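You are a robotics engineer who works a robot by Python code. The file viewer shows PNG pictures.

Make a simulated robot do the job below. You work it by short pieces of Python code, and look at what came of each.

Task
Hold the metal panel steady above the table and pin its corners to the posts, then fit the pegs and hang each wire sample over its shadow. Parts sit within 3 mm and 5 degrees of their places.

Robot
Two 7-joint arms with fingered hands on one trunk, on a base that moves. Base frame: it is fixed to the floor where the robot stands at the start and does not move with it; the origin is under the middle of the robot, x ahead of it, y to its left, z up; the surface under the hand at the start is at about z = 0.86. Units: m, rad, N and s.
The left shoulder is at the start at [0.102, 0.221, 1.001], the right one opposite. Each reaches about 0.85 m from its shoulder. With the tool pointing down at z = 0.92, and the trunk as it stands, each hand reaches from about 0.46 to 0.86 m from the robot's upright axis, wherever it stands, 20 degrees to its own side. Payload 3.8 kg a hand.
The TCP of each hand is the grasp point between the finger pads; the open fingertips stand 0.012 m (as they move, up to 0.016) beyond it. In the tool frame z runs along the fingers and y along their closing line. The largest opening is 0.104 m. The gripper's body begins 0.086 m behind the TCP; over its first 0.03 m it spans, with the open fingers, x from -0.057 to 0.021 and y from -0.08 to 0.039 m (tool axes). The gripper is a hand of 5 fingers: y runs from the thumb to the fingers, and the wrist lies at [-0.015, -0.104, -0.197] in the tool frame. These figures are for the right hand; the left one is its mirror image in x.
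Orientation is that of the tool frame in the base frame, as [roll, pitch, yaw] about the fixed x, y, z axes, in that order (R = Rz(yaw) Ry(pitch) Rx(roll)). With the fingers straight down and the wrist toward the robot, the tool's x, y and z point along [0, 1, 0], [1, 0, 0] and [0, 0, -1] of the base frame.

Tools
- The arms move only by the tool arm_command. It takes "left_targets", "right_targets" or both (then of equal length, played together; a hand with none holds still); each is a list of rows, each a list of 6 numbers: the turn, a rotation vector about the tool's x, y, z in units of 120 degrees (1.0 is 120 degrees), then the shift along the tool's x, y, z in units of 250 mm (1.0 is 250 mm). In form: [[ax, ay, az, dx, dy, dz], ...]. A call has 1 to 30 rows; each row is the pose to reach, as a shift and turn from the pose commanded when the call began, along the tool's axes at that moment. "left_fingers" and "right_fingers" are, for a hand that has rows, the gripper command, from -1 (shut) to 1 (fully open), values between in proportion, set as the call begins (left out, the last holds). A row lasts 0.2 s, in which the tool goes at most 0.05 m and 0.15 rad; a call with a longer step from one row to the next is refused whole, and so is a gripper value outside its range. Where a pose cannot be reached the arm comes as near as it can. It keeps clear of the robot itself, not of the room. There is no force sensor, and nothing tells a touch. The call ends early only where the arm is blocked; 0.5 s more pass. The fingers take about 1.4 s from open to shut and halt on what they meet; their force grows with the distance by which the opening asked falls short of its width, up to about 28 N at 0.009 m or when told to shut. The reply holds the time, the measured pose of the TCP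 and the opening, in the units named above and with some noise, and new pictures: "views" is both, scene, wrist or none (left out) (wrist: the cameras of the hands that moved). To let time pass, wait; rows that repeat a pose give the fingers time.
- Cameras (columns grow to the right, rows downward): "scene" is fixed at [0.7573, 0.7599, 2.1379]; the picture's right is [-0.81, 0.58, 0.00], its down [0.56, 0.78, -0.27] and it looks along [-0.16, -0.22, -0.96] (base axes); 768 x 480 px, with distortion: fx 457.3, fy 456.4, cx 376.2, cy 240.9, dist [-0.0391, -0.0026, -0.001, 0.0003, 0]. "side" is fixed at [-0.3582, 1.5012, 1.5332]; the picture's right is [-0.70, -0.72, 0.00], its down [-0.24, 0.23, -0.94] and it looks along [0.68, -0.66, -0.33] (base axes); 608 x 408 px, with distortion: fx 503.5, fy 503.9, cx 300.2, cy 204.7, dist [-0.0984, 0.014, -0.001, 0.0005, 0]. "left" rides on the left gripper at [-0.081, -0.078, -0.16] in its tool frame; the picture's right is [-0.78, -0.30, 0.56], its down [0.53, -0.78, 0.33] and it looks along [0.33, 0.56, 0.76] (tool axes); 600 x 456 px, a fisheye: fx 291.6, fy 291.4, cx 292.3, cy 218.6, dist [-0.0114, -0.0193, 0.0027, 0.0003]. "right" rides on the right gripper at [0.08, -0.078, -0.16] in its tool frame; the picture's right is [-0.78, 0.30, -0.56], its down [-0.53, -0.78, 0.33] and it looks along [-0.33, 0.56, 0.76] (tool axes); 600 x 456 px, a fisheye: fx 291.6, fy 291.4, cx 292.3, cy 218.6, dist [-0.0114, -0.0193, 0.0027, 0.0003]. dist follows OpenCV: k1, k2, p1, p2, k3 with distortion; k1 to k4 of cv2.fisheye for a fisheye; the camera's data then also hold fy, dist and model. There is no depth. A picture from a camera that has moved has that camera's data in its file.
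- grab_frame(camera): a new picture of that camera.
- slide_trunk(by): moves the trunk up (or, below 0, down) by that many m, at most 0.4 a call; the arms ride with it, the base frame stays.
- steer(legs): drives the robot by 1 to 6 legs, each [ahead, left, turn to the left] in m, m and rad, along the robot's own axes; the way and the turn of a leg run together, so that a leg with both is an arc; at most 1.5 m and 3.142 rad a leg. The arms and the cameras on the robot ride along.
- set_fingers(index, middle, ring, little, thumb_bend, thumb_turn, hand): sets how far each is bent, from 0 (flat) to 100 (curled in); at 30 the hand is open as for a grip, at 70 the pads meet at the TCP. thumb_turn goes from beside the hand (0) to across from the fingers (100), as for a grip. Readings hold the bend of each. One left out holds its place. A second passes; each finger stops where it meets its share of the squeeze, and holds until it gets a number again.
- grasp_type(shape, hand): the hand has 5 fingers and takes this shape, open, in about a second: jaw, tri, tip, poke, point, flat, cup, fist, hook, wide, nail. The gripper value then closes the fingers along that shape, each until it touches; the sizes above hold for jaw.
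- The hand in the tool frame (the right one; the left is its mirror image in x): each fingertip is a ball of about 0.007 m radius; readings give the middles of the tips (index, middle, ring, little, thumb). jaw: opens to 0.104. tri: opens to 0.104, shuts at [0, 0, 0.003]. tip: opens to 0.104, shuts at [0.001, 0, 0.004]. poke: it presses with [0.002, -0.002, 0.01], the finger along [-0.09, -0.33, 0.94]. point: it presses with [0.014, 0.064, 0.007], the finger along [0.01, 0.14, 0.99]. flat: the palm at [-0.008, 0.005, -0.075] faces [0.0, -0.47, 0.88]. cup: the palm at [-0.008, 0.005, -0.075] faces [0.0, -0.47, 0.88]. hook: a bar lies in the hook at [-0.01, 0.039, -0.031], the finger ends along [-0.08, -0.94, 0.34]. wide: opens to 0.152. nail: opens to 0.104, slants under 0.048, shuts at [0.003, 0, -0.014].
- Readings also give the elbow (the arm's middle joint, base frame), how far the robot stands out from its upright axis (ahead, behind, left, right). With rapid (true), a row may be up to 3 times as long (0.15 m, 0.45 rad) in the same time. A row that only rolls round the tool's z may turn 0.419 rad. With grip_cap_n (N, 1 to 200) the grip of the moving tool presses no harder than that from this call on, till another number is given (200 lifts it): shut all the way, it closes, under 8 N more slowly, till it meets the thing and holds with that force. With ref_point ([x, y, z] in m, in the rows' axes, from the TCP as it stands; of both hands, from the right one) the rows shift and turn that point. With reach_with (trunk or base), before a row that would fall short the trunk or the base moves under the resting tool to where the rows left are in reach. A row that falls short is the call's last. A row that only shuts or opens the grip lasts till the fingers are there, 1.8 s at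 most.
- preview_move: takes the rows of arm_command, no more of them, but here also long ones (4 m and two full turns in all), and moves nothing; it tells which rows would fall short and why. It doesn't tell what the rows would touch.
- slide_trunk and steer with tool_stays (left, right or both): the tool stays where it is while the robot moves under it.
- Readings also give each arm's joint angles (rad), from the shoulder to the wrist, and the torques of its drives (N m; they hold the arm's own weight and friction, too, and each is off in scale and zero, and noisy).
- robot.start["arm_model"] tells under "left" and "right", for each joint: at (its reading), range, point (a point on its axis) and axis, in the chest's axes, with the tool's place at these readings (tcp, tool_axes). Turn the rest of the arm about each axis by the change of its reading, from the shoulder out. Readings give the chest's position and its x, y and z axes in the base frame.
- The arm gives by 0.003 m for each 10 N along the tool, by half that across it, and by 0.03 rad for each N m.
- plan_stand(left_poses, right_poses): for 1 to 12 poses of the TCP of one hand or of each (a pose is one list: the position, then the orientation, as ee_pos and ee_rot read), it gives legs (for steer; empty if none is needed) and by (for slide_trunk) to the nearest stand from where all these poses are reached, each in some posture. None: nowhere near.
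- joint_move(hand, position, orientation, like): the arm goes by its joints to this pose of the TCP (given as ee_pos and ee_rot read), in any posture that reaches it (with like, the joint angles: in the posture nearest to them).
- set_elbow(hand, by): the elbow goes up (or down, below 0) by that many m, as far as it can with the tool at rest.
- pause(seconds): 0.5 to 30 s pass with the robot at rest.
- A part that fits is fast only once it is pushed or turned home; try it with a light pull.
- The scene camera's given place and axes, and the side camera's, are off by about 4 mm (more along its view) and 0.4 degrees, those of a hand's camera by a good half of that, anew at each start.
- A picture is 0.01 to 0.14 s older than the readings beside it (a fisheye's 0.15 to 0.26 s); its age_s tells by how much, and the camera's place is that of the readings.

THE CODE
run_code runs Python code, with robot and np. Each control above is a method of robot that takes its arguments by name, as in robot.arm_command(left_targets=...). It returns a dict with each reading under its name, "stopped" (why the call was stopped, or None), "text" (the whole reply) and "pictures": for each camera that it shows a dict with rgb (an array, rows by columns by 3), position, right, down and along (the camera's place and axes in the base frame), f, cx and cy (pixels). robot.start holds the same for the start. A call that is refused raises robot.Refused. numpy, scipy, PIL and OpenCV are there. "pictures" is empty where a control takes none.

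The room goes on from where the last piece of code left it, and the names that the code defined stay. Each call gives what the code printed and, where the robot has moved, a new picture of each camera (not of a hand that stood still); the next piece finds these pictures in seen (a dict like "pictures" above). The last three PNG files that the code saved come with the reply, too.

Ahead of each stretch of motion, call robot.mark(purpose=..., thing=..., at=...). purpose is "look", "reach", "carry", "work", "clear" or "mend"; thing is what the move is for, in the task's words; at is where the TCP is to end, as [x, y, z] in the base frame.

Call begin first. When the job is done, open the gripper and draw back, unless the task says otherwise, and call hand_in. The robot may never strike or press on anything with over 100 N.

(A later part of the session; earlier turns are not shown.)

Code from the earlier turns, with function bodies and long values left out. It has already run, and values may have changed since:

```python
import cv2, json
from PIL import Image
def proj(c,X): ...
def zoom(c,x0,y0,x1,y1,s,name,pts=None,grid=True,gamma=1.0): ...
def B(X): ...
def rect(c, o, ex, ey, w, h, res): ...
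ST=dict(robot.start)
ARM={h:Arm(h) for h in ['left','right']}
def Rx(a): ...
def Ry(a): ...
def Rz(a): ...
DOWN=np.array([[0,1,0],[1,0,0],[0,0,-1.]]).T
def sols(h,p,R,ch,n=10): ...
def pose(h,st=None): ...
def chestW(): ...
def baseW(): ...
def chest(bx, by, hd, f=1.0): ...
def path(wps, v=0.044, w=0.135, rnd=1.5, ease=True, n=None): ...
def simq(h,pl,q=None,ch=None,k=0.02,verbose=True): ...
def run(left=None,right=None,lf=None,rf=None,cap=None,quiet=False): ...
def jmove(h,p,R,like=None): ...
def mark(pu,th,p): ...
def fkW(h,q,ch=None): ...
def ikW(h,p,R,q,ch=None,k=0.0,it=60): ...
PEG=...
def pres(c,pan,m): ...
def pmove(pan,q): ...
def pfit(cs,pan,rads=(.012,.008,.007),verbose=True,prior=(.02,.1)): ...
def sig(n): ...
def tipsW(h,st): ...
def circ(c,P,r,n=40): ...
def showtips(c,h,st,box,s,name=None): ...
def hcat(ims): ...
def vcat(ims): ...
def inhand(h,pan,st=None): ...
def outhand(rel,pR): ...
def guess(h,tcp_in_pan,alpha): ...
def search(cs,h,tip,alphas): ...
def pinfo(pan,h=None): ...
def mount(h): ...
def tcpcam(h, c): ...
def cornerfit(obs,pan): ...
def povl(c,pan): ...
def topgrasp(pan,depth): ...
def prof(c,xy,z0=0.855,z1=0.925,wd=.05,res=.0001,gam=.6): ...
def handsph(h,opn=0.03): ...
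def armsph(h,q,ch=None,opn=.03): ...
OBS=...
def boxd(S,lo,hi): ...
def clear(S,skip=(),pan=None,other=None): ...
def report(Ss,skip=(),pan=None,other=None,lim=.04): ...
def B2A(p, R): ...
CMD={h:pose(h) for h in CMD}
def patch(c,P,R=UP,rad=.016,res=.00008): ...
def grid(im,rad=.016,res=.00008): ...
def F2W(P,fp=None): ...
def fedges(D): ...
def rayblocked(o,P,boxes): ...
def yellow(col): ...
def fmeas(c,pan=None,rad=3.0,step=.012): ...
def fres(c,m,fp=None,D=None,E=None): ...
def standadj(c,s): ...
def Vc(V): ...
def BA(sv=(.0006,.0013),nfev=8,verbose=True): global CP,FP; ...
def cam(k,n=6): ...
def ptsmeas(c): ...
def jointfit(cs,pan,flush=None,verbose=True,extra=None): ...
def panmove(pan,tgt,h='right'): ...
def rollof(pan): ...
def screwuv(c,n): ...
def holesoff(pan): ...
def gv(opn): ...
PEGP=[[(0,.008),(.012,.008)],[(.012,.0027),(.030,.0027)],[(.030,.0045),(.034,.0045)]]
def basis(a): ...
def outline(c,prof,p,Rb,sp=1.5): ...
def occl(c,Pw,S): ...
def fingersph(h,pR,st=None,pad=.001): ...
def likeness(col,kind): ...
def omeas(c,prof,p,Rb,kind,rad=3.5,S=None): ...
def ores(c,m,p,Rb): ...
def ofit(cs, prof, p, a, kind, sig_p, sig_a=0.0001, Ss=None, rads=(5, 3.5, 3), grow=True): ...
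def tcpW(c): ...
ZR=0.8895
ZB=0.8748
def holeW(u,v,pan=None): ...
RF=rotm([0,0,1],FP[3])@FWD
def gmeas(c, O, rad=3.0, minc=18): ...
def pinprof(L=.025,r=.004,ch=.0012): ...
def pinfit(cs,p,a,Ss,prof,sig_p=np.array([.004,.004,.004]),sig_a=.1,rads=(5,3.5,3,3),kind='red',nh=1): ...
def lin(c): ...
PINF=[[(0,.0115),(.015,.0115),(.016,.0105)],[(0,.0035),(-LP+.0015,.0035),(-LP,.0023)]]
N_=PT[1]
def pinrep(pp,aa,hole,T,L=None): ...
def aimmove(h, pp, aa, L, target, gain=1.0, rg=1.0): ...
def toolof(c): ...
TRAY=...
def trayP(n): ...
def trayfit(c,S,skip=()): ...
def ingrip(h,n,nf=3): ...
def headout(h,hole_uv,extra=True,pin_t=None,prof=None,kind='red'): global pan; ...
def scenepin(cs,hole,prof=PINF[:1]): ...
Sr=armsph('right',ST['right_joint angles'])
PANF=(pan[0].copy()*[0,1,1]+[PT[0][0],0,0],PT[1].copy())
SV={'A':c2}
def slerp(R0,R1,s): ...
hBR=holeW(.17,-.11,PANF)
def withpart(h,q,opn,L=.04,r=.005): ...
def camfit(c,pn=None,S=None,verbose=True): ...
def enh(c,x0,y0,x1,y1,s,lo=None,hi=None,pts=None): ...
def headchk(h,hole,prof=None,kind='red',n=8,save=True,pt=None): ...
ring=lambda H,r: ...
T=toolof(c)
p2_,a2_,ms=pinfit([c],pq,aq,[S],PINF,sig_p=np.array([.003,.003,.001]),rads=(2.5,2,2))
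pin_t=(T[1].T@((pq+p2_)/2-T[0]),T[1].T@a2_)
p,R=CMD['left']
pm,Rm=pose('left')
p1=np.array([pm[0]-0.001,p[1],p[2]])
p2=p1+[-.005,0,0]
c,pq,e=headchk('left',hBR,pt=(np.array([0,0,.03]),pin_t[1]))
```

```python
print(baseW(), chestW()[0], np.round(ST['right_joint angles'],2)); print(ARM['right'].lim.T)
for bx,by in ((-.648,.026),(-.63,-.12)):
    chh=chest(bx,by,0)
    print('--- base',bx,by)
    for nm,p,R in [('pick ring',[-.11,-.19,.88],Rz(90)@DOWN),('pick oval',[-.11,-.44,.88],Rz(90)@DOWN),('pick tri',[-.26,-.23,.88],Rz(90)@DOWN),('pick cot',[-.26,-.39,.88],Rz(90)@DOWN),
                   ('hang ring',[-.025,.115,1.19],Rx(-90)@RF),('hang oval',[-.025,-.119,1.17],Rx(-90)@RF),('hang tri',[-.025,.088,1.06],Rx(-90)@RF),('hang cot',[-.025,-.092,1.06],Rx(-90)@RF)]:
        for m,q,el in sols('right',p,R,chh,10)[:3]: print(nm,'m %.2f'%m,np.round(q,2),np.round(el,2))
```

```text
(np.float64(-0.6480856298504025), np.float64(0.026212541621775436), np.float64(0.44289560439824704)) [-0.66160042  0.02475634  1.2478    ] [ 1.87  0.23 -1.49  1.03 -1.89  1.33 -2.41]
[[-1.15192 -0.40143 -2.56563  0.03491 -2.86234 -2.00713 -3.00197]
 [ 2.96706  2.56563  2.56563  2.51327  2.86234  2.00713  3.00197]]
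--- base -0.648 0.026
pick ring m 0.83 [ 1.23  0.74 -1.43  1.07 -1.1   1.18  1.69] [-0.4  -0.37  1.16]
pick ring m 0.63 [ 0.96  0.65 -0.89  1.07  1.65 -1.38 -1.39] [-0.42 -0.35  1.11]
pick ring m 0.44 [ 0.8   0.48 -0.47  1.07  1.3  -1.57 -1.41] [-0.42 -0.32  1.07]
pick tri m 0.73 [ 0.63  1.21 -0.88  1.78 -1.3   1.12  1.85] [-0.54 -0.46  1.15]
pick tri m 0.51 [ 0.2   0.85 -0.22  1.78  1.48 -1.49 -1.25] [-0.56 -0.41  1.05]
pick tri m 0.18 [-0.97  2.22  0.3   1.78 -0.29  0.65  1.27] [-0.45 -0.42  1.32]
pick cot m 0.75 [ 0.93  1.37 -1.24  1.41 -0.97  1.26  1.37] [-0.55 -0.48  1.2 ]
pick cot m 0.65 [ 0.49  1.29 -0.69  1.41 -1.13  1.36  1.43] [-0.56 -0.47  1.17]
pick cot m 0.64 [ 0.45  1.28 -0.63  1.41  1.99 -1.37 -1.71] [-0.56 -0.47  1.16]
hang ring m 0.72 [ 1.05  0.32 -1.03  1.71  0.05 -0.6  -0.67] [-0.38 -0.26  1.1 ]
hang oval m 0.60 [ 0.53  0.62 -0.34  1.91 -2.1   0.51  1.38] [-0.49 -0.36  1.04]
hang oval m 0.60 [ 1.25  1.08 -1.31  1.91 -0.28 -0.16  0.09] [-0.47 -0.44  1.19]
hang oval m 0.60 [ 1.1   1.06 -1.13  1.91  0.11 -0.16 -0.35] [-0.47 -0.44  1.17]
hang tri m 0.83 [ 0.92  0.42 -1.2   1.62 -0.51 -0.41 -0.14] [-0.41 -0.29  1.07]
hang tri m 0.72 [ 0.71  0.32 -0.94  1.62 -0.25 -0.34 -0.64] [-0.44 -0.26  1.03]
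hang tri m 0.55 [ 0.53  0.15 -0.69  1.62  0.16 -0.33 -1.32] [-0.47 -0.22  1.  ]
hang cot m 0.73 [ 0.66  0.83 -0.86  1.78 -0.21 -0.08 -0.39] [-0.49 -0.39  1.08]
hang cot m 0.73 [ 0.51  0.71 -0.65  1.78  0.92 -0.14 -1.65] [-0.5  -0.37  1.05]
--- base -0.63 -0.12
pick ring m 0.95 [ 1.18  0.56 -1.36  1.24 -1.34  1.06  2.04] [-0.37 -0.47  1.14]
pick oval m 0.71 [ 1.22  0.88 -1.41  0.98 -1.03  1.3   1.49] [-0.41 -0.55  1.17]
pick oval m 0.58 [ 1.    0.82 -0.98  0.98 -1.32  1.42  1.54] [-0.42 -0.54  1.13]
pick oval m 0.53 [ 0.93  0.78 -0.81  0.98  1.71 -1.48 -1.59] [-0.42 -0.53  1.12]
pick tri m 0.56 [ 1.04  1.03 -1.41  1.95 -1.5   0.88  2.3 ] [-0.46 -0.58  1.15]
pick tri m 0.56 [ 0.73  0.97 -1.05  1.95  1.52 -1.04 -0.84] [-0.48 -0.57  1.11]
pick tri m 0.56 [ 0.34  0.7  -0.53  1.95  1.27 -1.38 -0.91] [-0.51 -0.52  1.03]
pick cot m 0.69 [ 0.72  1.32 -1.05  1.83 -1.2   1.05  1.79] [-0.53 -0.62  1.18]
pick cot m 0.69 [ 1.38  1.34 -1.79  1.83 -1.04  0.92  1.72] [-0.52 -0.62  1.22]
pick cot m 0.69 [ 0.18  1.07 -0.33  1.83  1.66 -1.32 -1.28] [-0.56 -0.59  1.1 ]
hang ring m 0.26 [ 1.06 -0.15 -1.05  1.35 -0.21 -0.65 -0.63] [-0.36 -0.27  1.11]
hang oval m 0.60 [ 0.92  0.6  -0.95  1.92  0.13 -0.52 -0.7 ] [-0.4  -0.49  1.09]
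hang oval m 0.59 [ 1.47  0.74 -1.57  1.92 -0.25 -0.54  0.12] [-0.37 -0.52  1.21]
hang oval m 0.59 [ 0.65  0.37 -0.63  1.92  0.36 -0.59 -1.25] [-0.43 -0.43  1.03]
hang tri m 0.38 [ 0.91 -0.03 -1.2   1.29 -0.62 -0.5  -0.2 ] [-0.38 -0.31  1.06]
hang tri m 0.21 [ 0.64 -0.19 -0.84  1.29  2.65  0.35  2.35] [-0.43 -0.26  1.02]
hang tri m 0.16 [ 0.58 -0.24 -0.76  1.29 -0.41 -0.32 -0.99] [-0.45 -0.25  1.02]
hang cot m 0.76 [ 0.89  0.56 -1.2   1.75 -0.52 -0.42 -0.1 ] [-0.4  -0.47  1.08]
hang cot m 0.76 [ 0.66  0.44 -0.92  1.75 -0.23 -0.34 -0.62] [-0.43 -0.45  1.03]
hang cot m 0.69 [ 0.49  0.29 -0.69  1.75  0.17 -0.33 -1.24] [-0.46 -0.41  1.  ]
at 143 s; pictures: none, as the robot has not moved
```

```python
print({k:np.round(v,3).tolist() for k,v in OBS.items() if k in('trayR','trayB','blue0','board','footR','table')})
ch=chestW()
for n,(u,v) in (('TL',(-.17,.11)),('TR',(.17,.11)),('BL',(-.17,-.11)),('BR',(.17,-.11))):
    h_=holeW(u,v,PANF); OBS['pin'+n]=(h_+[-.016,-.0115,-.0115],h_+[0,.0115,.0115])
for yaw in (-30,-45,-60,-75,-90):
    for n in ('blue0','blue3','blue6'):
        pk=trayP(n)+[0,0,.013]; q,e,er=ikW('left',pk,Rz(yaw)@DOWN,np.array([.9,.35,-1.1,1.77,.79,-1.2,.21]),k=.05)
        c_=clear(armsph('left',q,opn=.026),skip=(n,'trayB','table'))
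        print(yaw,n,np.round(q,2),'m %.2f'%ARM['left'].margin(q),{k:round(d*1e3) for k,d in c_.items() if d<.015})
for nm in PEG:
    for roll in (0,30,60,90,120):
        p=holeW(*PEG[nm],PANF)+N_[:,2]*.013
        q,e,er=ikW('left',p,Rx(roll)@RF,np.array([1.2,.3,-1.3,1.6,-.5,-.6,.3]),k=.05)
        print(nm,roll,np.round(q,2),'m %.2f'%ARM['left'].margin(q),'e %.3f'%e)
```

```text
{'table': [[-0.343, -0.61, 0.78], [0.35, 0.684, 0.862]], 'trayR': [[-0.229, -0.125, 0.86], [-0.178, 0.193, 0.891]], 'trayB': [[-0.284, -0.125, 0.86], [-0.229, 0.193, 0.875]], 'board': [[-0.32, -0.495, 0.86], [-0.06, -0.145, 0.88]], 'footR': [[-0.043, -0.202, 0.86], [0.085, -0.137, 0.875]], 'blue0': [[-0.265, -0.105, 0.87], [-0.253, -0.093, 0.909]]}
-30 blue0 [ 0.76  0.19 -1.26  1.8   0.27 -1.36  0.83] m 0.59 {'trayR': -10}
-30 blue3 [ 0.64  0.62 -1.11  2.11  0.4  -1.26  0.72] m 0.40 {'trayR': -10}
-30 blue6 [ 0.49  1.08 -0.91  2.23  0.64 -0.98  0.57] m 0.28 {'trayR': -11}
-45 blue0 [ 0.8   0.25 -1.26  1.8   0.46 -1.22  0.57] m 0.65 {'trayR': -11, 'blue1': 14}
-45 blue3 [ 0.68  0.67 -1.1   2.08  0.61 -1.12  0.42] m 0.44 {'trayR': -11, 'blue2': 9, 'blue4': 13}
-45 blue6 [ 0.53  1.1  -0.91  2.17  0.91 -0.87  0.18] m 0.34 {'trayR': -11, 'blue5': 10}
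-60 blue0 [ 0.84  0.28 -1.24  1.76  0.69 -1.11  0.26] m 0.68 {'trayR': -11, 'board': 13, 'blue1': 8}
-60 blue3 [ 0.72  0.69 -1.09  2.01  0.86 -1.04  0.07] m 0.50 {'trayR': -11, 'blue2': 2, 'blue4': 6}
-60 blue6 [ 0.58  1.09 -0.92  2.08  1.2  -0.87 -0.25] m 0.43 {'trayR': -11, 'blue5': 2}
-75 blue0 [ 0.88  0.28 -1.24  1.68  0.94 -1.06 -0.1 ] m 0.68 {'trayR': -10, 'board': 12, 'blue1': 4}
-75 blue3 [ 0.77  0.68 -1.09  1.93  1.12 -1.04 -0.3 ] m 0.59 {'trayR': -11, 'blue2': -2, 'blue4': 3}
-75 blue6 [ 0.64  1.04 -0.92  1.98  1.44 -0.97 -0.64] m 0.53 {'trayR': -11, 'blue5': -1}
-90 blue0 [ 0.93  0.25 -1.23  1.58  1.17 -1.09 -0.46] m 0.65 {'trayR': -6, 'board': 11, 'blue1': 3}
-90 blue3 [ 0.83  0.64 -1.1   1.82  1.33 -1.11 -0.64] m 0.69 {'trayR': -7, 'blue2': -2, 'blue4': 2}
-90 blue6 [ 0.7   0.97 -0.94  1.88  1.58 -1.12 -0.95] m 0.64 {'trayR': -7, 'blue5': -1}
ring 0 [ 0.65  0.4  -0.75  1.72 -1.49 -0.77  1.82] m 0.80 e 0.000
ring 30 [ 0.64  0.53 -0.67  1.79 -1.43 -0.4   1.43] m 0.72 e 0.000
ring 60 [ 0.87  0.77 -0.87  1.85 -0.76 -0.25  0.65] m 0.66 e 0.000
ring 90 [ 1.44  0.94 -1.41  1.88  0.05 -0.29 -0.16] m 0.63 e 0.000
ring 120 [ 1.78  0.88 -1.67  1.87  0.77 -0.49 -1.04] m 0.64 e 0.000
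S 0 [ 0.75  0.24 -0.89  1.59 -1.49 -0.87  1.75] m 0.64 e 0.000
S 30 [ 0.74  0.37 -0.83  1.71 -1.35 -0.51  1.27] m 0.77 e 0.000
S 60 [ 0.98  0.59 -1.02  1.8  -0.69 -0.4   0.52] m 0.72 e 0.000
S 90 [ 1.41  0.72 -1.38  1.83  0.05 -0.45 -0.2 ] m 0.68 e 0.000
S 120 [ 1.72  0.67 -1.6   1.8   0.64 -0.63 -0.91] m 0.71 e 0.000
pear 0 [ 0.86  0.06 -1.02  1.4  -1.49 -0.99  1.74] m 0.46 e 0.000
pear 30 [ 0.85  0.2  -0.97  1.56 -1.34 -0.63  1.23] m 0.61 e 0.000
pear 60 [ 1.04  0.38 -1.09  1.68 -0.7  -0.49  0.46] m 0.78 e 0.000
pear 90 [ 1.4   0.48 -1.38  1.72  0.01 -0.56 -0.22] m 0.80 e 0.000
pear 120 [ 1.69  0.43 -1.56  1.67  0.57 -0.73 -0.84] m 0.83 e 0.000
oval 0 [ 0.98 -0.16 -1.13  1.11 -1.47 -1.1   1.79] m 0.24 e 0.000
oval 30 [ 0.97  0.01 -1.1   1.34 -1.34 -0.74  1.25] m 0.41 e 0.000
oval 60 [ 1.09  0.15 -1.15  1.49 -0.76 -0.56  0.46] m 0.55 e 0.000
oval 90 [ 1.41  0.24 -1.38  1.54 -0.03 -0.63 -0.22] m 0.64 e 0.000
oval 120 [ 1.67  0.18 -1.54  1.47  0.53 -0.78 -0.82] m 0.58 e 0.000
tri 0 [ 0.68  0.38 -1.03  1.44 -1.67 -1.04  2.12] m 0.78 e 0.000
tri 30 [ 0.74  0.56 -1.07  1.56 -1.7  -0.76  1.81] m 0.96 e 0.000
tri 60 [ 0.71  0.65 -0.95  1.68 -1.61 -0.34  1.32] m 0.83 e 0.000
tri 90 [ 1.06  0.8  -1.27  1.78 -0.53 -0.28  0.14] m 0.74 e 0.000
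tri 120 [ 1.48  0.79 -1.65  1.82  0.25 -0.47 -0.72] m 0.69 e 0.000
D 0 [ 0.77  0.15 -1.13  1.25 -1.65 -1.12  2.05] m 0.55 e 0.000
D 30 [ 0.79  0.33 -1.14  1.43 -1.64 -0.8   1.66] m 0.73 e 0.000
D 60 [ 0.76  0.41 -1.02  1.58 -1.39 -0.38  0.99] m 0.81 e 0.000
D 90 [ 1.11  0.56 -1.34  1.69 -0.44 -0.43  0.01] m 0.83 e 0.000
D 120 [ 1.44  0.54 -1.61  1.71  0.22 -0.62 -0.69] m 0.80 e 0.000
cot 0 [ 0.88 -0.14 -1.23  0.92 -1.62 -1.21  2.07] m 0.26 e 0.000
cot 30 [ 0.88  0.07 -1.24  1.19 -1.61 -0.88  1.61] m 0.47 e 0.000
cot 60 [ 0.87  0.19 -1.15  1.4  -1.31 -0.49  0.9 ] m 0.59 e 0.000
cot 90 [ 1.14  0.29 -1.37  1.51 -0.43 -0.52 -0.04] m 0.69 e 0.000
cot 120 [ 1.42  0.26 -1.58  1.51  0.2  -0.71 -0.69] m 0.66 e 0.000
at 143 s; pictures: none, as the robot has not moved
```

```python
handsph_jaw=handsph
SHAPE={'left':'tri','right':'jaw'}
def handsph(h,opn=0.03):
    if SHAPE[h]=='jaw': return handsph_jaw(h,opn)
    s=1 if h=='right' else -1; o=opn/2; L=[]
    for x,xb,yp in ((0.009,.006,.024),(-0.009,-.011,.032)):
        L+=[(x,.007+o,.004,.007),(x,(yp+.007)/2+.003+o*.9,-.009,.008),(x*.5+xb*.5,yp+o*.65,-.034,.010),(xb*1.1,.028,-.075,.013),(xb,(yp+o*.65+.028)/2,-.055,.011)]
    L+=[(-.025,-.006,-.057,.008),(-.036,-.007,-.063,.008),(-.027,.02,-.040,.011),(-.043,.015,-.048,.011),(-.03,.03,-.06,.012),(-.046,.028,-.07,.012)]
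    L+=[(0.005,0,-.095,.018),(-.04,0,-.095,.018),(-.018,0.005,-.095,.018),(-.015,-.03,-.11,.03),(0,-.007-o,.003,.0075),(0,-.02-o*.62,-.019,.011),(0,-.032-o*.25,-.053,.013),(0,-.032,-.08,.02),
        (-.015,-.055,-.132,.042),(-.015,-.075,-.158,.042),(-.015,-.104,-.197,.055),(.085,-.085,-.17,.025),(.05,-.082,-.165,.012)]
    L=np.array(L); L[:,0]*=s; return L
for n in TRAY:
    P_=trayP(n); OBS[n]=(P_+[-.008,-.008,0],P_+[.008,.008,.012]); OBS[n+'k']=(P_+[-.0045,-.0045,0],P_+[.0045,.0045,.034])
for yaw in (-30,-45,-60,-75,-90):
    for n in ('blue0','blue3','blue6'):
        pk=trayP(n)+[0,0,.013]; q,e,er=ikW('left',pk,Rz(yaw)@DOWN,np.array([.9,.35,-1.1,1.77,.79,-1.2,.21]),k=.05)
        c_=clear(armsph('left',q,opn=.026),skip=(n,n+'k','trayB','table'))
        print(yaw,n,{k:round(d*1e3) for k,d in c_.items() if d<.015})
c=SV['C']; im=rect(c,[-.16,.02,ZR],[0,-1,0],[-1,0,0],.16,.14,.00025); im2=rect(c,[-.16,.02,ZB],[0,-1,0],[-1,0,0],.16,.14,.00025)
for I in (im,im2):
    for k in range(0,140,10): cv2.putText(I,'%d'%(-160-k),(0,k*4+4),0,.4,(255,255,0),1); cv2.line(I,(40,k*4),(640,k*4),(255,255,0),1) if k==70 else None
Image.fromarray(hcat([im,im2])).save('a.png')
```

```text
-30 blue0 {'trayR': -2}
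-30 blue3 {'trayR': -2, 'blue2': 13}
-30 blue6 {'trayR': -2, 'blue5': 13}
-45 blue0 {'trayR': -2, 'board': 14, 'blue1k': 15}
-45 blue3 {'trayR': -2, 'blue2': 8, 'blue2k': 9}
-45 blue6 {'trayR': -2, 'blue5': 7, 'blue5k': 9}
-60 blue0 {'trayR': 0, 'board': 12, 'blue1': 12, 'blue1k': 8}
-60 blue3 {'trayR': -1, 'blue2': 4, 'blue4': 13, 'blue2k': 3, 'blue4k': 8}
-60 blue6 {'trayR': -2, 'blue5': 4, 'blue5k': 2}
-75 blue0 {'trayR': 7, 'board': 12, 'blue1': 10, 'blue1k': 3}
-75 blue3 {'trayR': 4, 'blue2': 4, 'blue4': 11, 'blue2k': 1, 'blue4k': 3}
-75 blue6 {'trayR': 4, 'blue5': 3, 'blue5k': 1}
-90 blue0 {'trayR': 13, 'board': 11, 'blue1': 9, 'blue1k': 1}
-90 blue3 {'trayR': 12, 'blue2': 3, 'blue4': 10, 'blue2k': 0, 'blue4k': 2}
-90 blue6 {'trayR': 12, 'blue5': 2, 'blue5k': 0}
at 143 s; pictures: a.png
```

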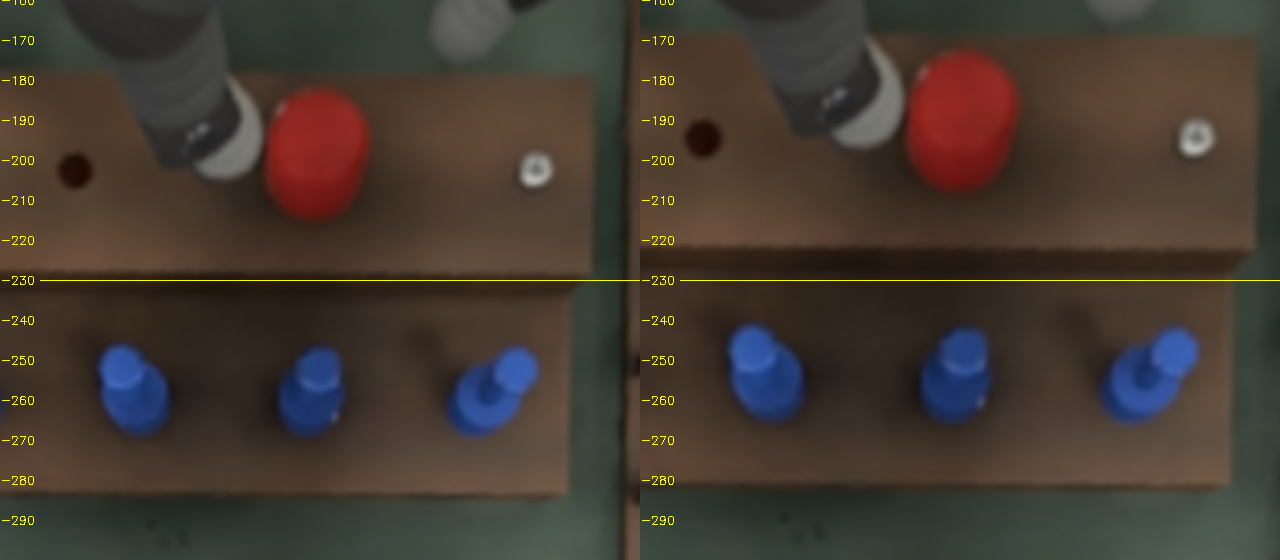

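```python
OBS['trayR']=(np.array([-.228,-.125,.86]),np.array([-.178,.193,.8895]))
RPK=Rz(-70)@DOWN; RIN=Rx(100)@RF
def pegpick(n): return trayP(n)+[-.0045,.001,.0115]
p,R=CMD['left']; pk=pegpick('blue0')
plL=path([(p,R),(p+[-.035,0,0],R,.025),(np.array([-.17,-.13,1.0]),slerp(R,RPK,.5)),(pk+[0,0,.07],RPK),(pk+[0,0,.045],RPK,.025)])
oL=simq('left',plL); print(len(plL))
report([armsph('left',q[:7],opn=.036) for q in oL],pan=PANF,other=Sr)
p,R=CMD['right']
up=p+[0,0,.075]; 
q1,e,er=ikW('right',up,R,np.array(ST['right_joint angles'])); print(np.round(q1,2),e)
for tgt,Rt in (([-.2,-.33,1.03],Rz(90)@DOWN),):
    q2,e,er=ikW('right',tgt,Rt,np.array([.9,.9,-.9,1.3,1.6,-1.35,-1.4])); print(np.round(q2,2),e)
    qs=[q1+(q2-q1)*s for s in np.linspace(0,1,21)]
    for q in qs[::2]: print(np.round(fkW('right',q)[0],3),end=' ')
    report([armsph('right',q,opn=.04) for q in qs],pan=PANF,other=armsph('left',oL[-1,:7]),lim=.1)
```

```text
[ 1.19  0.04 -1.59  1.38 -0.02 -0.77 -0.57] err 0.000 0.00 elbow [-0.36  0.23  1.12] m 0.44
[ 1.15  0.09 -1.45  1.57  0.24 -1.01 -0.52] err 0.000 0.00 elbow [-0.36  0.24  1.12] m 0.49
[ 1.09  0.12 -1.31  1.7   0.44 -1.2  -0.38] err 0.000 0.00 elbow [-0.37  0.25  1.1 ] m 0.52
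[ 1.    0.15 -1.2   1.76  0.62 -1.28 -0.22] err 0.000 0.00 elbow [-0.38  0.26  1.08] m 0.55
[ 0.89  0.21 -1.1   1.8   0.78 -1.3  -0.04] err 0.000 0.00 elbow [-0.4   0.28  1.06] m 0.61
[ 0.82  0.25 -1.1   1.79  0.83 -1.23  0.  ] err 0.000 0.00 elbow [-0.41  0.29  1.05] m 0.65
18
clear: {'pinBR': (8, 0), 'panel': (18, 0), 'blue0k': (18, 17), 'blue1k': (19, 17), 'postR': (20, 0), 'trayR': (35, 17), 'blue0': (35, 17), 'blue1': (36, 17)}
[ 1.98  0.12 -1.44  0.8  -1.82  1.42 -2.55] 2.1306643507980046e-07
[ 0.92  1.2  -0.71  1.49  1.95 -1.6  -1.34] 1.0612032424124137e-07
[3.000e-03 1.000e-03 1.278e+00] [-0.002  0.071  1.279] [0.003 0.091 1.337] [0.034 0.041 1.404] [ 0.084 -0.069  1.431] [ 0.126 -0.201  1.392] [ 0.135 -0.312  1.294] [ 0.099 -0.375  1.174] [ 0.021 -0.384  1.074] [-0.085 -0.36   1.024] [-0.2  -0.33  1.03] clear: {'panel': (27, 2), 'postR': (44, 10), 'pinTR': (53, 9), 'postL': (70, 2), 'pinTL': (83, 2)}
at 143 s; pictures: none, as the robot has not moved
```

```python
p,R=CMD['right']
PARK=(np.array([-.09,-.29,1.21]),Rx(-100)@RF)
for m,q,el in sols('right',*PARK,ch,14): print('m %.2f'%m,np.round(q,2),np.round(el,2))
q2,e,er=ikW('right',*PARK,np.array([1.4,1.,-1.4,2.,.0,-.3,-.4])); print(np.round(q2,2),e)
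for mid,Rm in (([-.03,-.03,1.30],R),([-.08,-.12,1.30],R),([-.10,-.2,1.30],Rz(-30)@R)):
    plR=path([(p,R),(p+[0,0,.07],R,.025),(np.array(mid),Rm)])
    oR=simq('right',plR,verbose=False); q1=oR[-1,:7]; print(len(plR),np.round(q1,2))
    report([armsph('right',q[:7],opn=.035) for q in oR[3:]],pan=PANF,lim=.05)
    qs=[q1+(q2-q1)*s for s in np.linspace(0,1,21)]; P_=np.array([fkW('right',q)[0] for q in qs])
    d=(P_[-1]-P_[0]); d/=np.linalg.norm(d); print(np.round(P_[::4],2).tolist(),'dev',np.linalg.norm(np.cross(P_-P_[0],d),axis=1).max())
    report([armsph('right',q,opn=.035) for q in qs],pan=PANF,other=armsph('left',oL[-1,:7]),lim=.1)
```

```text
m 0.51 [ 1.27  1.61 -1.24  2.   -0.32  0.26  0.17] [-0.6  -0.49  1.25]
m 0.51 [ 0.83  1.63 -0.81  2.   -0.22  0.25  0.08] [-0.6  -0.49  1.26]
m 0.51 [ 0.33  1.7  -0.35  2.    0.13  0.25 -0.22] [-0.6  -0.49  1.28]
m 0.51 [-0.16  1.41  0.29  2.   -0.87  0.35  0.61] [-0.6  -0.49  1.2 ]
m 0.51 [ 0.1   1.85 -0.22  2.    0.71  0.31 -0.71] [-0.59 -0.48  1.32]
m 0.51 [ 0.18  0.89  0.25  2.    1.63 -0.79 -2.2 ] [-0.57 -0.43  1.07]
m 0.39 [-0.07  2.17 -0.24  2.   -1.85 -0.56  2.05] [-0.57 -0.44  1.4 ]
m 0.08 [ 1.61  1.61 -1.57  2.    2.77 -0.26 -2.92] [-0.6  -0.49  1.25]
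m 0.01 [ 2.63  0.05  2.56  2.    1.98  1.45 -1.02] [-0.45 -0.23  1.48]
[ 1.5   1.61 -1.46  2.   -0.36  0.26  0.2 ] 1.8957810389953534e-07
6 [ 2.05  0.29 -1.48  1.05 -1.75  1.47 -2.48]
clear: {'panel': (27, 0)}
[[-0.03, -0.03, 1.3], [-0.03, -0.03, 1.27], [-0.04, -0.06, 1.27], [-0.04, -0.12, 1.27], [-0.05, -0.21, 1.25], [-0.09, -0.29, 1.21]] dev 0.029449995094370927
clear: {'panel': (-3, 6), 'pinTR': (13, 11), 'postR': (18, 9)}
8 [ 2.07  0.65 -1.46  1.44 -1.72  1.51 -2.45]
clear: {'panel': (25, 0)}
[[-0.08, -0.12, 1.3], [-0.09, -0.09, 1.27], [-0.09, -0.1, 1.27], [-0.08, -0.14, 1.27], [-0.08, -0.21, 1.25], [-0.09, -0.29, 1.21]] dev 0.048082775811512254
clear: {'pinTR': (36, 5), 'panel': (44, 4), 'postR': (44, 4)}
10 [ 2.16  0.75 -1.58  1.52 -1.82  1.72 -2.04]
clear: {'panel': (25, 0)}
[[-0.1, -0.2, 1.3], [-0.1, -0.15, 1.25], [-0.1, -0.13, 1.24], [-0.1, -0.15, 1.25], [-0.09, -0.21, 1.24], [-0.09, -0.29, 1.21]] dev 0.09374990256557211
clear: {'pinTR': (44, 4), 'panel': (58, 3), 'postR': (59, 3)}
at 143 s; pictures: none, as the robot has not moved
```

```python
p,R=CMD['right']
for PARK in ((np.array([-.12,-.29,1.15]),Ry(30)@Rx(-90)@RF),(np.array([-.11,-.27,1.19]),Ry(20)@Rz(-15)@Rx(-90)@RF),(np.array([-.10,-.28,1.19]),Rz(-25)@Ry(15)@Rx(-90)@RF)):
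  q2,e,er=ikW('right',*PARK,np.array([1.2,1.,-1.2,1.8,1.,-.6,-1.2])); print('q2',np.round(q2,2),e, np.round(fkW('right',q2)[2][3],2))
  for mid,Rm in (([-.08,-.12,1.31],R),([-.12,-.16,1.31],R)):
    plR=path([(p,R),(p+[0,0,.07],R,.025),(np.array(mid),Rm)])
    oR=simq('right',plR,verbose=False); q1=oR[-1,:7]
    qs=[q1+(q2-q1)*s for s in np.linspace(0,1,21)]; P_=np.array([fkW('right',q)[0] for q in qs])
    d=(P_[-1]-P_[0]); d/=np.linalg.norm(d); print('  ',np.round(P_[::4],2).tolist(),'dev %.3f'%np.linalg.norm(np.cross(P_-P_[0],d),axis=1).max())
    report([armsph('right',q,opn=.035) for q in qs],pan=PANF,other=armsph('left',oL[-1,:7]),lim=.1)
```

```text
q2 [ 1.16  1.61 -1.08  1.98  2.22 -0.54 -1.92] 2.2415747563909974e-08 [-0.6  -0.49  1.25]
   [[-0.08, -0.12, 1.31], [-0.15, -0.02, 1.32], [-0.15, -0.06, 1.44], [-0.06, -0.2, 1.45], [-0.03, -0.31, 1.3], [-0.12, -0.29, 1.15]] dev 0.171
clear: {'panel': (70, 1), 'postR': (77, 0), 'pinTR': (79, 1)}
   [[-0.12, -0.16, 1.31], [-0.19, -0.05, 1.32], [-0.19, -0.07, 1.44], [-0.09, -0.21, 1.46], [-0.04, -0.31, 1.31], [-0.12, -0.29, 1.15]] dev 0.158
clear: {'pinTR': (86, 17), 'panel': (86, 17), 'postR': (89, 17)}
q2 [ 1.16  1.57 -1.01  2.2   1.14 -0.46 -0.92] 1.6052491177951414e-07 [-0.59 -0.49  1.25]
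   [[-0.08, -0.12, 1.31], [-0.14, -0.02, 1.31], [-0.16, -0.02, 1.39], [-0.11, -0.11, 1.43], [-0.07, -0.22, 1.35], [-0.11, -0.27, 1.19]] dev 0.107
clear: {'pinTR': (66, 18), 'panel': (69, 1), 'postR': (73, 18)}
   [[-0.12, -0.16, 1.31], [-0.17, -0.05, 1.31], [-0.19, -0.04, 1.39], [-0.14, -0.11, 1.44], [-0.08, -0.22, 1.36], [-0.11, -0.27, 1.19]] dev 0.100
clear: {'pinTR': (71, 18), 'panel': (75, 18), 'postR': (77, 18)}
q2 [ 1.    1.53 -0.91  2.25  0.49 -0.54 -0.29] 1.9011658731623502e-08 [-0.58 -0.49  1.24]
   [[-0.08, -0.12, 1.31], [-0.12, -0.03, 1.3], [-0.13, -0.02, 1.36], [-0.1, -0.1, 1.39], [-0.07, -0.2, 1.33], [-0.1, -0.28, 1.19]] dev 0.082
clear: {'pinTR': (56, 18), 'panel': (61, 2), 'postR': (65, 17)}
   [[-0.12, -0.16, 1.31], [-0.15, -0.06, 1.3], [-0.17, -0.03, 1.36], [-0.13, -0.1, 1.4], [-0.08, -0.2, 1.33], [-0.1, -0.28, 1.19]] dev 0.090
clear: {'pinTR': (61, 18), 'panel': (67, 18), 'postR': (70, 18)}
at 143 s; pictures: none, as the robot has not moved
```

```python
p,R=CMD['right']; p=pose('right')[0]*[1,1,0]+[0,0,p[2]]
mid=np.array([-.15,-.17,1.315])
plR=path([(p,R),(p+[0,0,.085],R,.025),(mid,R)],v=.03)
oR=simq('right',plR,verbose=False); print(len(plR))
print([round(clear(armsph('right',q[:7],opn=.03),pan=PANF)['panel']*1e3) for q in oR])
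mark('clear','metal panel and bottom right pin',mid)
r=run(left=[CMD['left']],right=[CMD['right']],lf=gv(.036),rf=gv(.03),cap=200,quiet=True)
SV['BR']=camfit(cam('left',12))
c,pq,e=headchk('left',hBR,pt=(np.array([0,0,.03]),pin_t[1]))
mark('reach','first peg',pk)
r=run(left=plL[:4],right=plR[:4],quiet=True)
r=run(left=plL[4:],right=plR[4:],lf=gv(.026))
```

```text
13
[13, 13, 16, 31, 38, 41, 51, 64, 80, 95, 111, 126, 131]
["left joints allow a turn about the tool's z of: [1.047, -0.524]", "right joints allow a turn about the tool's z of: [0.873, -0.349]"]
  cam: pan 53 0.12 frame 70 0.90 [-1.1  2.7 -1.   2.4  2.5  0.8]
  cam: pan 53 0.12 frame 72 0.90 [-1.1  2.7 -0.9  2.3  2.5  0.8]
  TCP [-3.3 -1.6 19. ]
   n [78] rms [0.31] grow [-0.13] head [0.2 0.2 0.8] in tool [ 3.1  1.6 18.3]
["left joints allow a turn about the tool's z of: [1.222, -1.745]", "right joints allow a turn about the tool's z of: [0.698, -0.349]"]
["left joints allow a turn about the tool's z of: [2.094, -1.571]", "right joints allow a turn about the tool's z of: [1.92, -0.524]"]
left p [-0.2617 -0.1031  0.9315] dp [ 0.6 -1.2  0.2] dr [ 0.37 -0.23  0.21] open 0.0267 q [ 0.83  0.24 -1.11  1.79  0.82 -1.24  0.01] el [-0.41  0.29  1.05]
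right p [-0.1503 -0.1729  1.3152] dp [-0.3 -2.9  0.2] dr [ 0.08 -0.07 -0.18] open 0.03 q [ 2.05  0.89 -1.32  1.71 -1.69  1.64 -2.43] el [-0.44 -0.4   1.34]
at 150 s; pictures: scene, right, left, side, a.png
```

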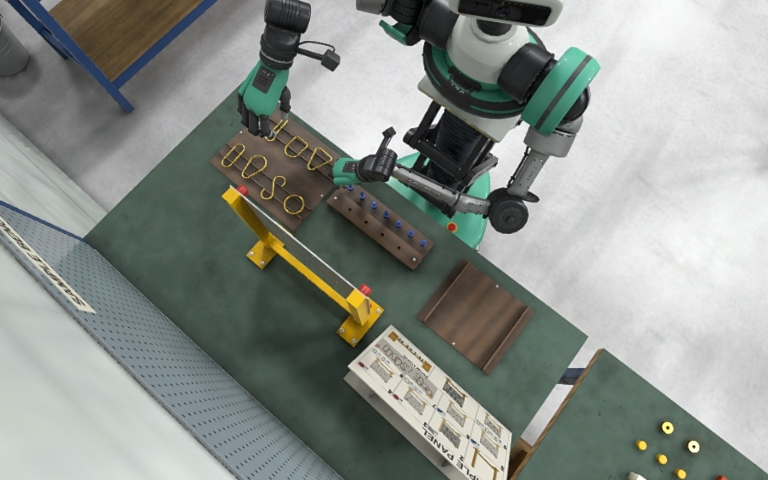

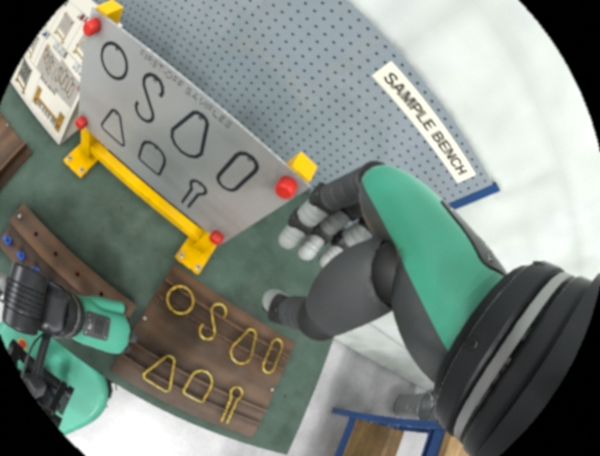

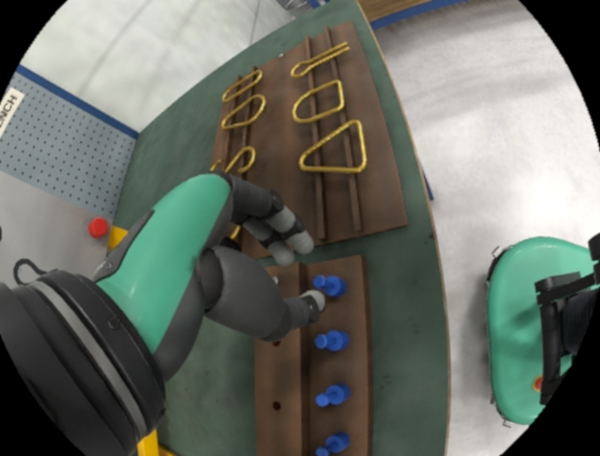

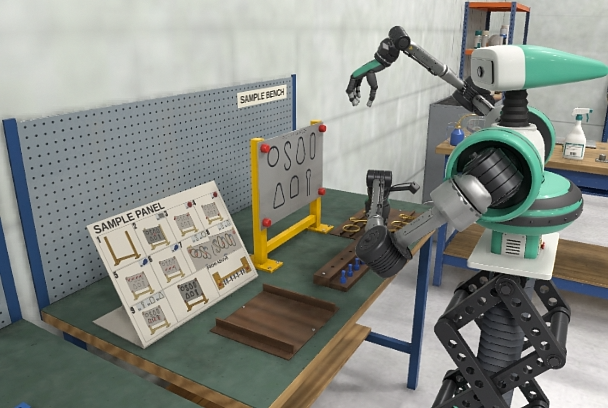

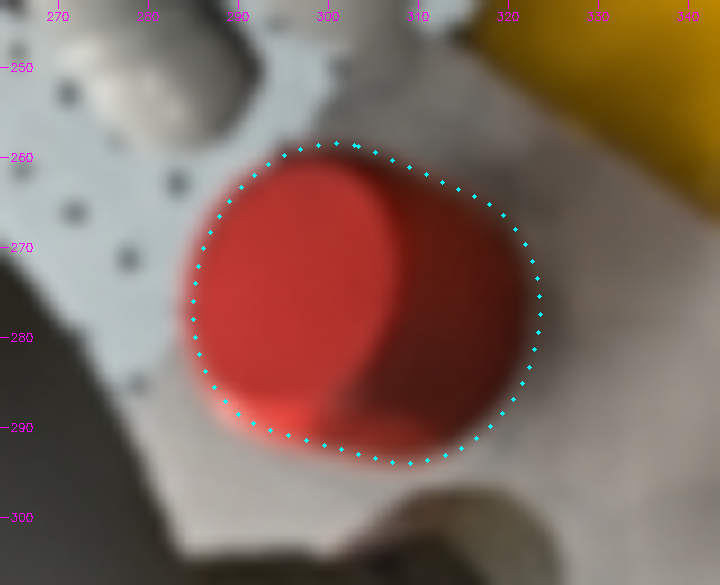

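```python
SV['R1']=cam('right',16); SV['S1']=cam('scene',20); SV['L1']=cam('left',16)
pn,cc=jointfit([SV['R1'],SV['S1'],cam('side',10)],PANF); SV['R1']=cc[0]
for n,(u,v) in (('TL',(-.17,.11)),('TR',(.17,.11)),('BL',(-.17,-.11)),('BR',(.17,-.11))):
    H=holeW(u,v,PANF); pq,aq,ms,info=ofit([cc[0]],PINF[:1],H,N_[:,2],'red',np.array([.0003,.0003,.004]),.005); print(n,info,np.round(N_.T@(pq-H)*1e3,1))
PARK=(np.array([-.13,-.28,1.19]),Ry(20)@Rz(-15)@Rx(-90)@RF)
q1=np.array(ST['right_joint angles'])
q2,e,er=ikW('right',*PARK,np.array([1.2,1.,-1.2,1.8,1.,-.6,-1.2])); print('q2',np.round(q2,2),e)
qs=[q1+(q2-q1)*s for s in np.linspace(0,1,21)]
report([armsph('right',q,opn=.035) for q in qs],pan=PANF,other=armsph('left',ST['left_joint angles']),lim=.15)
mark('clear','metal panel',PARK[0])
r=jmove('right',*PARK,like=q2); print(r['text'][:300])
```

```text
right pan 245 0.09 frame 156 0.42 [ 0.3  0.  -0.6  0.4  1.3 -0.5]
  scene pan 1 0.00 frame 68 0.22 [-0.1  0.1 -0.  -0.  -0.4 -0.2]
  side pan 157 0.13 frame 208 0.17 [-0.  -0.   0.   0.1 -0.2 -0.3]
  holes off (right,up,out) mm: {'TL': [-0.1, -0.6, -0.1], 'TR': [-0.1, -0.9, -0.5], 'BL': [-0.3, -0.6, 0.2], 'BR': [-0.3, -0.9, -0.1]}
TL n [39] rms [0.15] grow [-0.12] [ 0.5 -0.4 -0.3]
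TR n [47] rms [0.22] grow [-0.06] [ 0.8  0.4 -0.3]
BL n [28] rms [0.18] grow [-0.1] [ 0.5 -0.3 -0. ]
BR n [31] rms [0.21] grow [-0.03] [ 0.7 -0.   0.2]
q2 [ 1.15  1.67 -1.01  2.25  1.19 -0.41 -0.94] 4.9869751144449405e-08
clear: {'pinTR': (92, 18), 'panel': (98, 18), 'postR': (100, 18), 'arm': (132, 5)}
right p [-0.1312 -0.2813  1.1903] dp [-1.2 -1.3  0.3] dr [ 0.06 -0.03 -0.16] open 0.03 q [ 1.1   1.68 -0.97  2.25  1.18 -0.4  -0.92] el [-0.62 -0.49  1.26]
clock: 153.7
left_ee_pos: [0.5249, 0.2942, 0.9311]
left_ee_rot: [-3.136, -0.006, 0.628]
left_opening: 0.0267
left_shape: tri
left_bend: [60.0, 60.0, 95.0, 97.0, 60.0, 100.0]
left_fingertips: [[-0.0082, 0.0198, 0.004], [0.009, 0.0194, 0.0044], [0.0252, -0.0064, -0.0554], [0.0365, -0.0081, -0.0619], [
at 154 s; pictures: scene, right, side
```

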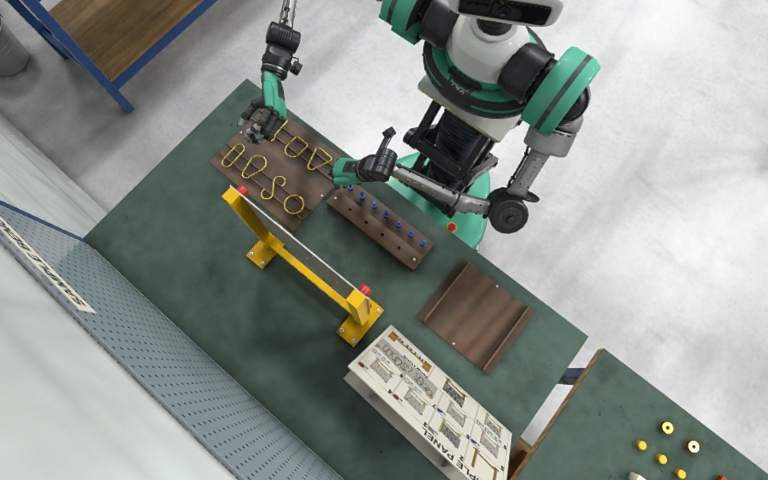

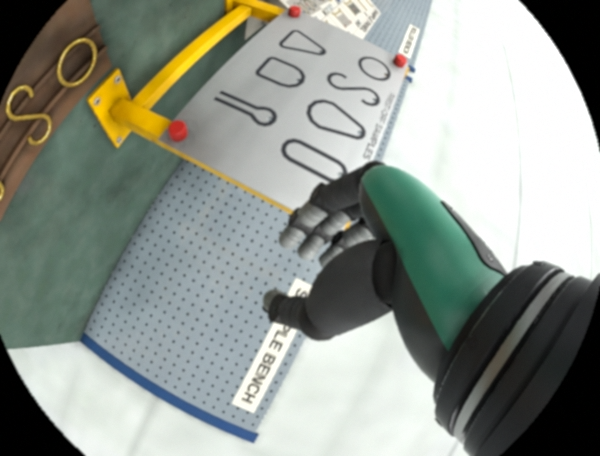

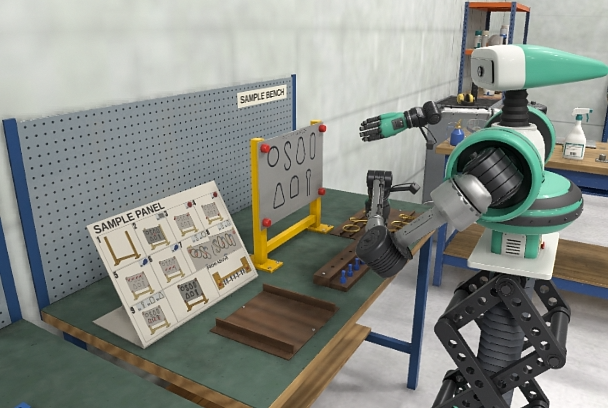

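```python
Sr=armsph('right',ST['right_joint angles'])
pt,c2=ingrip('left','blue0',10)
u,v=proj(c2,B([trayP('blue0')]))[0]
zoom(c2,u-70,v-60,u+60,v+80,6,'a.png',np.r_[outline(c2,PEGP,trayP('blue0'),np.eye(3),2)[:,3:5],outline(c2,PEGP,trayP('blue1'),np.eye(3),2)[:,3:5]]);
```

```text
n [61] rms [0.55] grow [0.16] cam corr [-0.6 -0.6  0.6  0.7  0.4  1.4] in tool [ 1.4 -0.3 57.4] at [-0.2574 -0.1032  0.8748]
at 154 s; pictures: a.png
```

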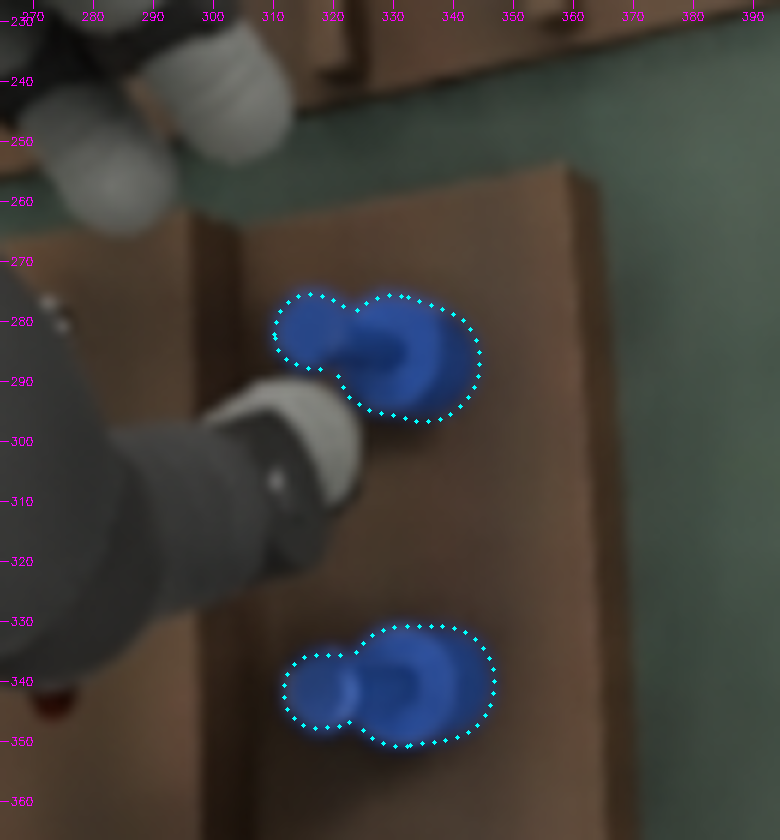

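```python
def descend(n,pt,want=np.array([0,.0005,.013])):
    p,R=CMD['left']; g=p+R@(pt-want)
    r=run(left=path([(p,R),(g+[0,0,.012],R,.025),(g,R,.012)],rnd=1))
    pt2,c3=ingrip('left',n,6)
    u,v=proj(c3,B([trayP(n)]))[0]
    zoom(c3,u-60,v-50,u+60,v+60,6,'a.png',outline(c3,PEGP,trayP(n),np.eye(3),2)[:,3:5])
    return pt2,c3
pt2,c3=descend('blue0',pt)
```

```text
["left joints allow a turn about the tool's z of: [1.92, -1.571]"]
left p [-0.2591 -0.1003  0.8862] dp [ 2.2  0.3 -0.7] dr [ 0.42 -0.21  0.1 ] open 0.0267 q [ 0.77  0.26 -1.14  1.72  0.79 -1.14 -0.04] el [-0.42  0.3   1.04]
n [79] rms [0.38] grow [0.21] cam corr [-1.4 -2.5 -0.   0.5  0.4  0.6] in tool [-1.8  1.  14.5] at [-0.2578 -0.1033  0.8748]
at 155 s; pictures: scene, left, side, a.png
```

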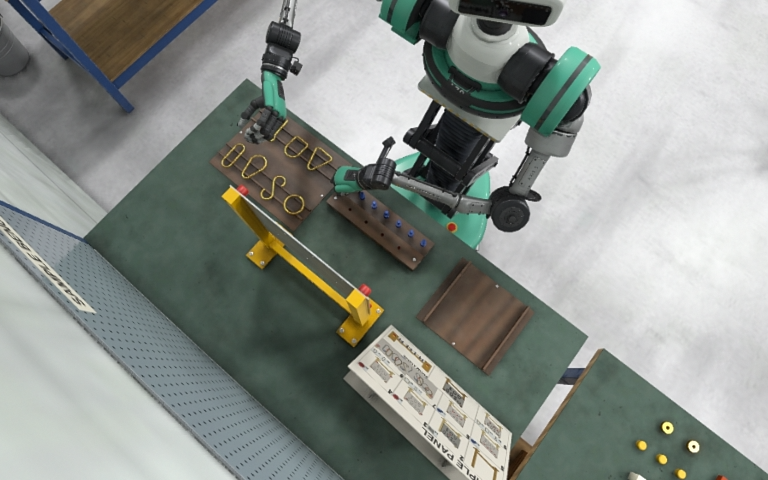

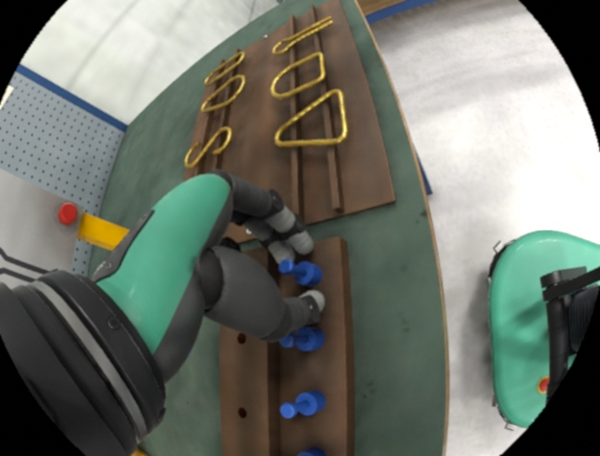

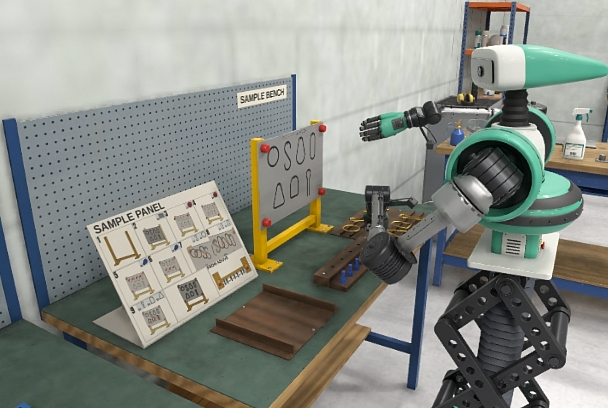

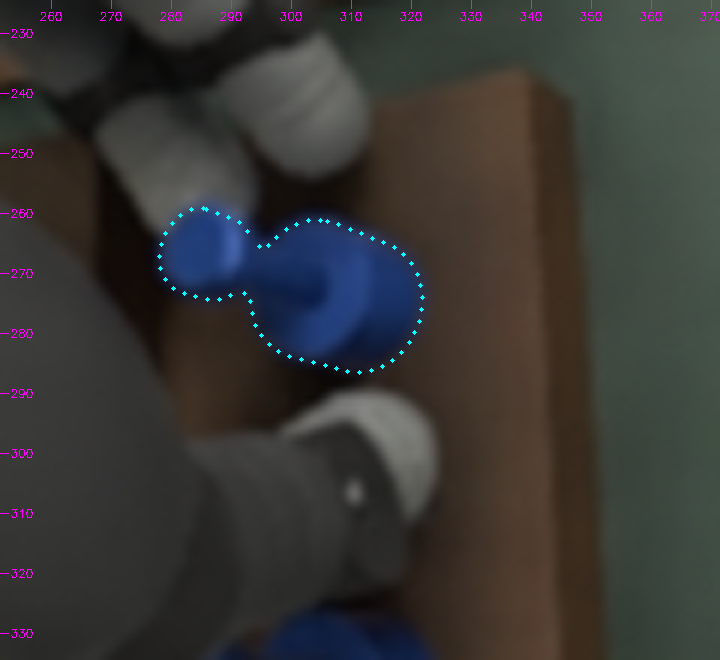

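```python
p,R=CMD['left']; g=p+R@(pt2-np.array([0,.001,.013]))
r=run(left=[(g,R)],quiet=True)
pt3,c3=ingrip('left','blue0',6)
r=run(left=[CMD['left']],lf=-1,cap=10); print(np.round(ST['left_fingertips'],4))
pt4,c4=ingrip('left','blue0',8)
u,v=proj(c4,B([trayP('blue0')]))[0]
zoom(c4,u-60,v-50,u+60,v+60,6,'a.png',outline(c4,PEGP,trayP('blue0'),np.eye(3),2)[:,3:5]);
```

```text
["left joints allow a turn about the tool's z of: [1.92, -1.571]"]
n [80] rms [0.41] grow [0.22] cam corr [-1.2 -1.7  1.3  0.3  0.7  1.1] in tool [-1.4  1.2 13.7] at [-0.2575 -0.1036  0.8748]
["left joints allow a turn about the tool's z of: [1.92, -1.571]"]
left p [-0.2614 -0.1004  0.8865] dp [1.6 0.9 1.1] dr [ 0.42 -0.21  0.1 ] open 0.0084 q [ 0.77  0.26 -1.14  1.72  0.78 -1.14 -0.04] el [-0.43  0.29  1.04]
[[-0.0095  0.0118  0.0033]
 [ 0.0083  0.0128  0.0042]
 [ 0.0257 -0.0071 -0.0567]
 [ 0.0363 -0.0084 -0.0634]
 [-0.0004 -0.0114  0.0026]]
n [51] rms [0.53] grow [0.23] cam corr [ 0.4 -1.9  1.6  0.2  3.   0.8] in tool [ 0.3  1.7 12.6] at [-0.2575 -0.1037  0.8748]
at 157 s; pictures: scene, left, side, a.png
```

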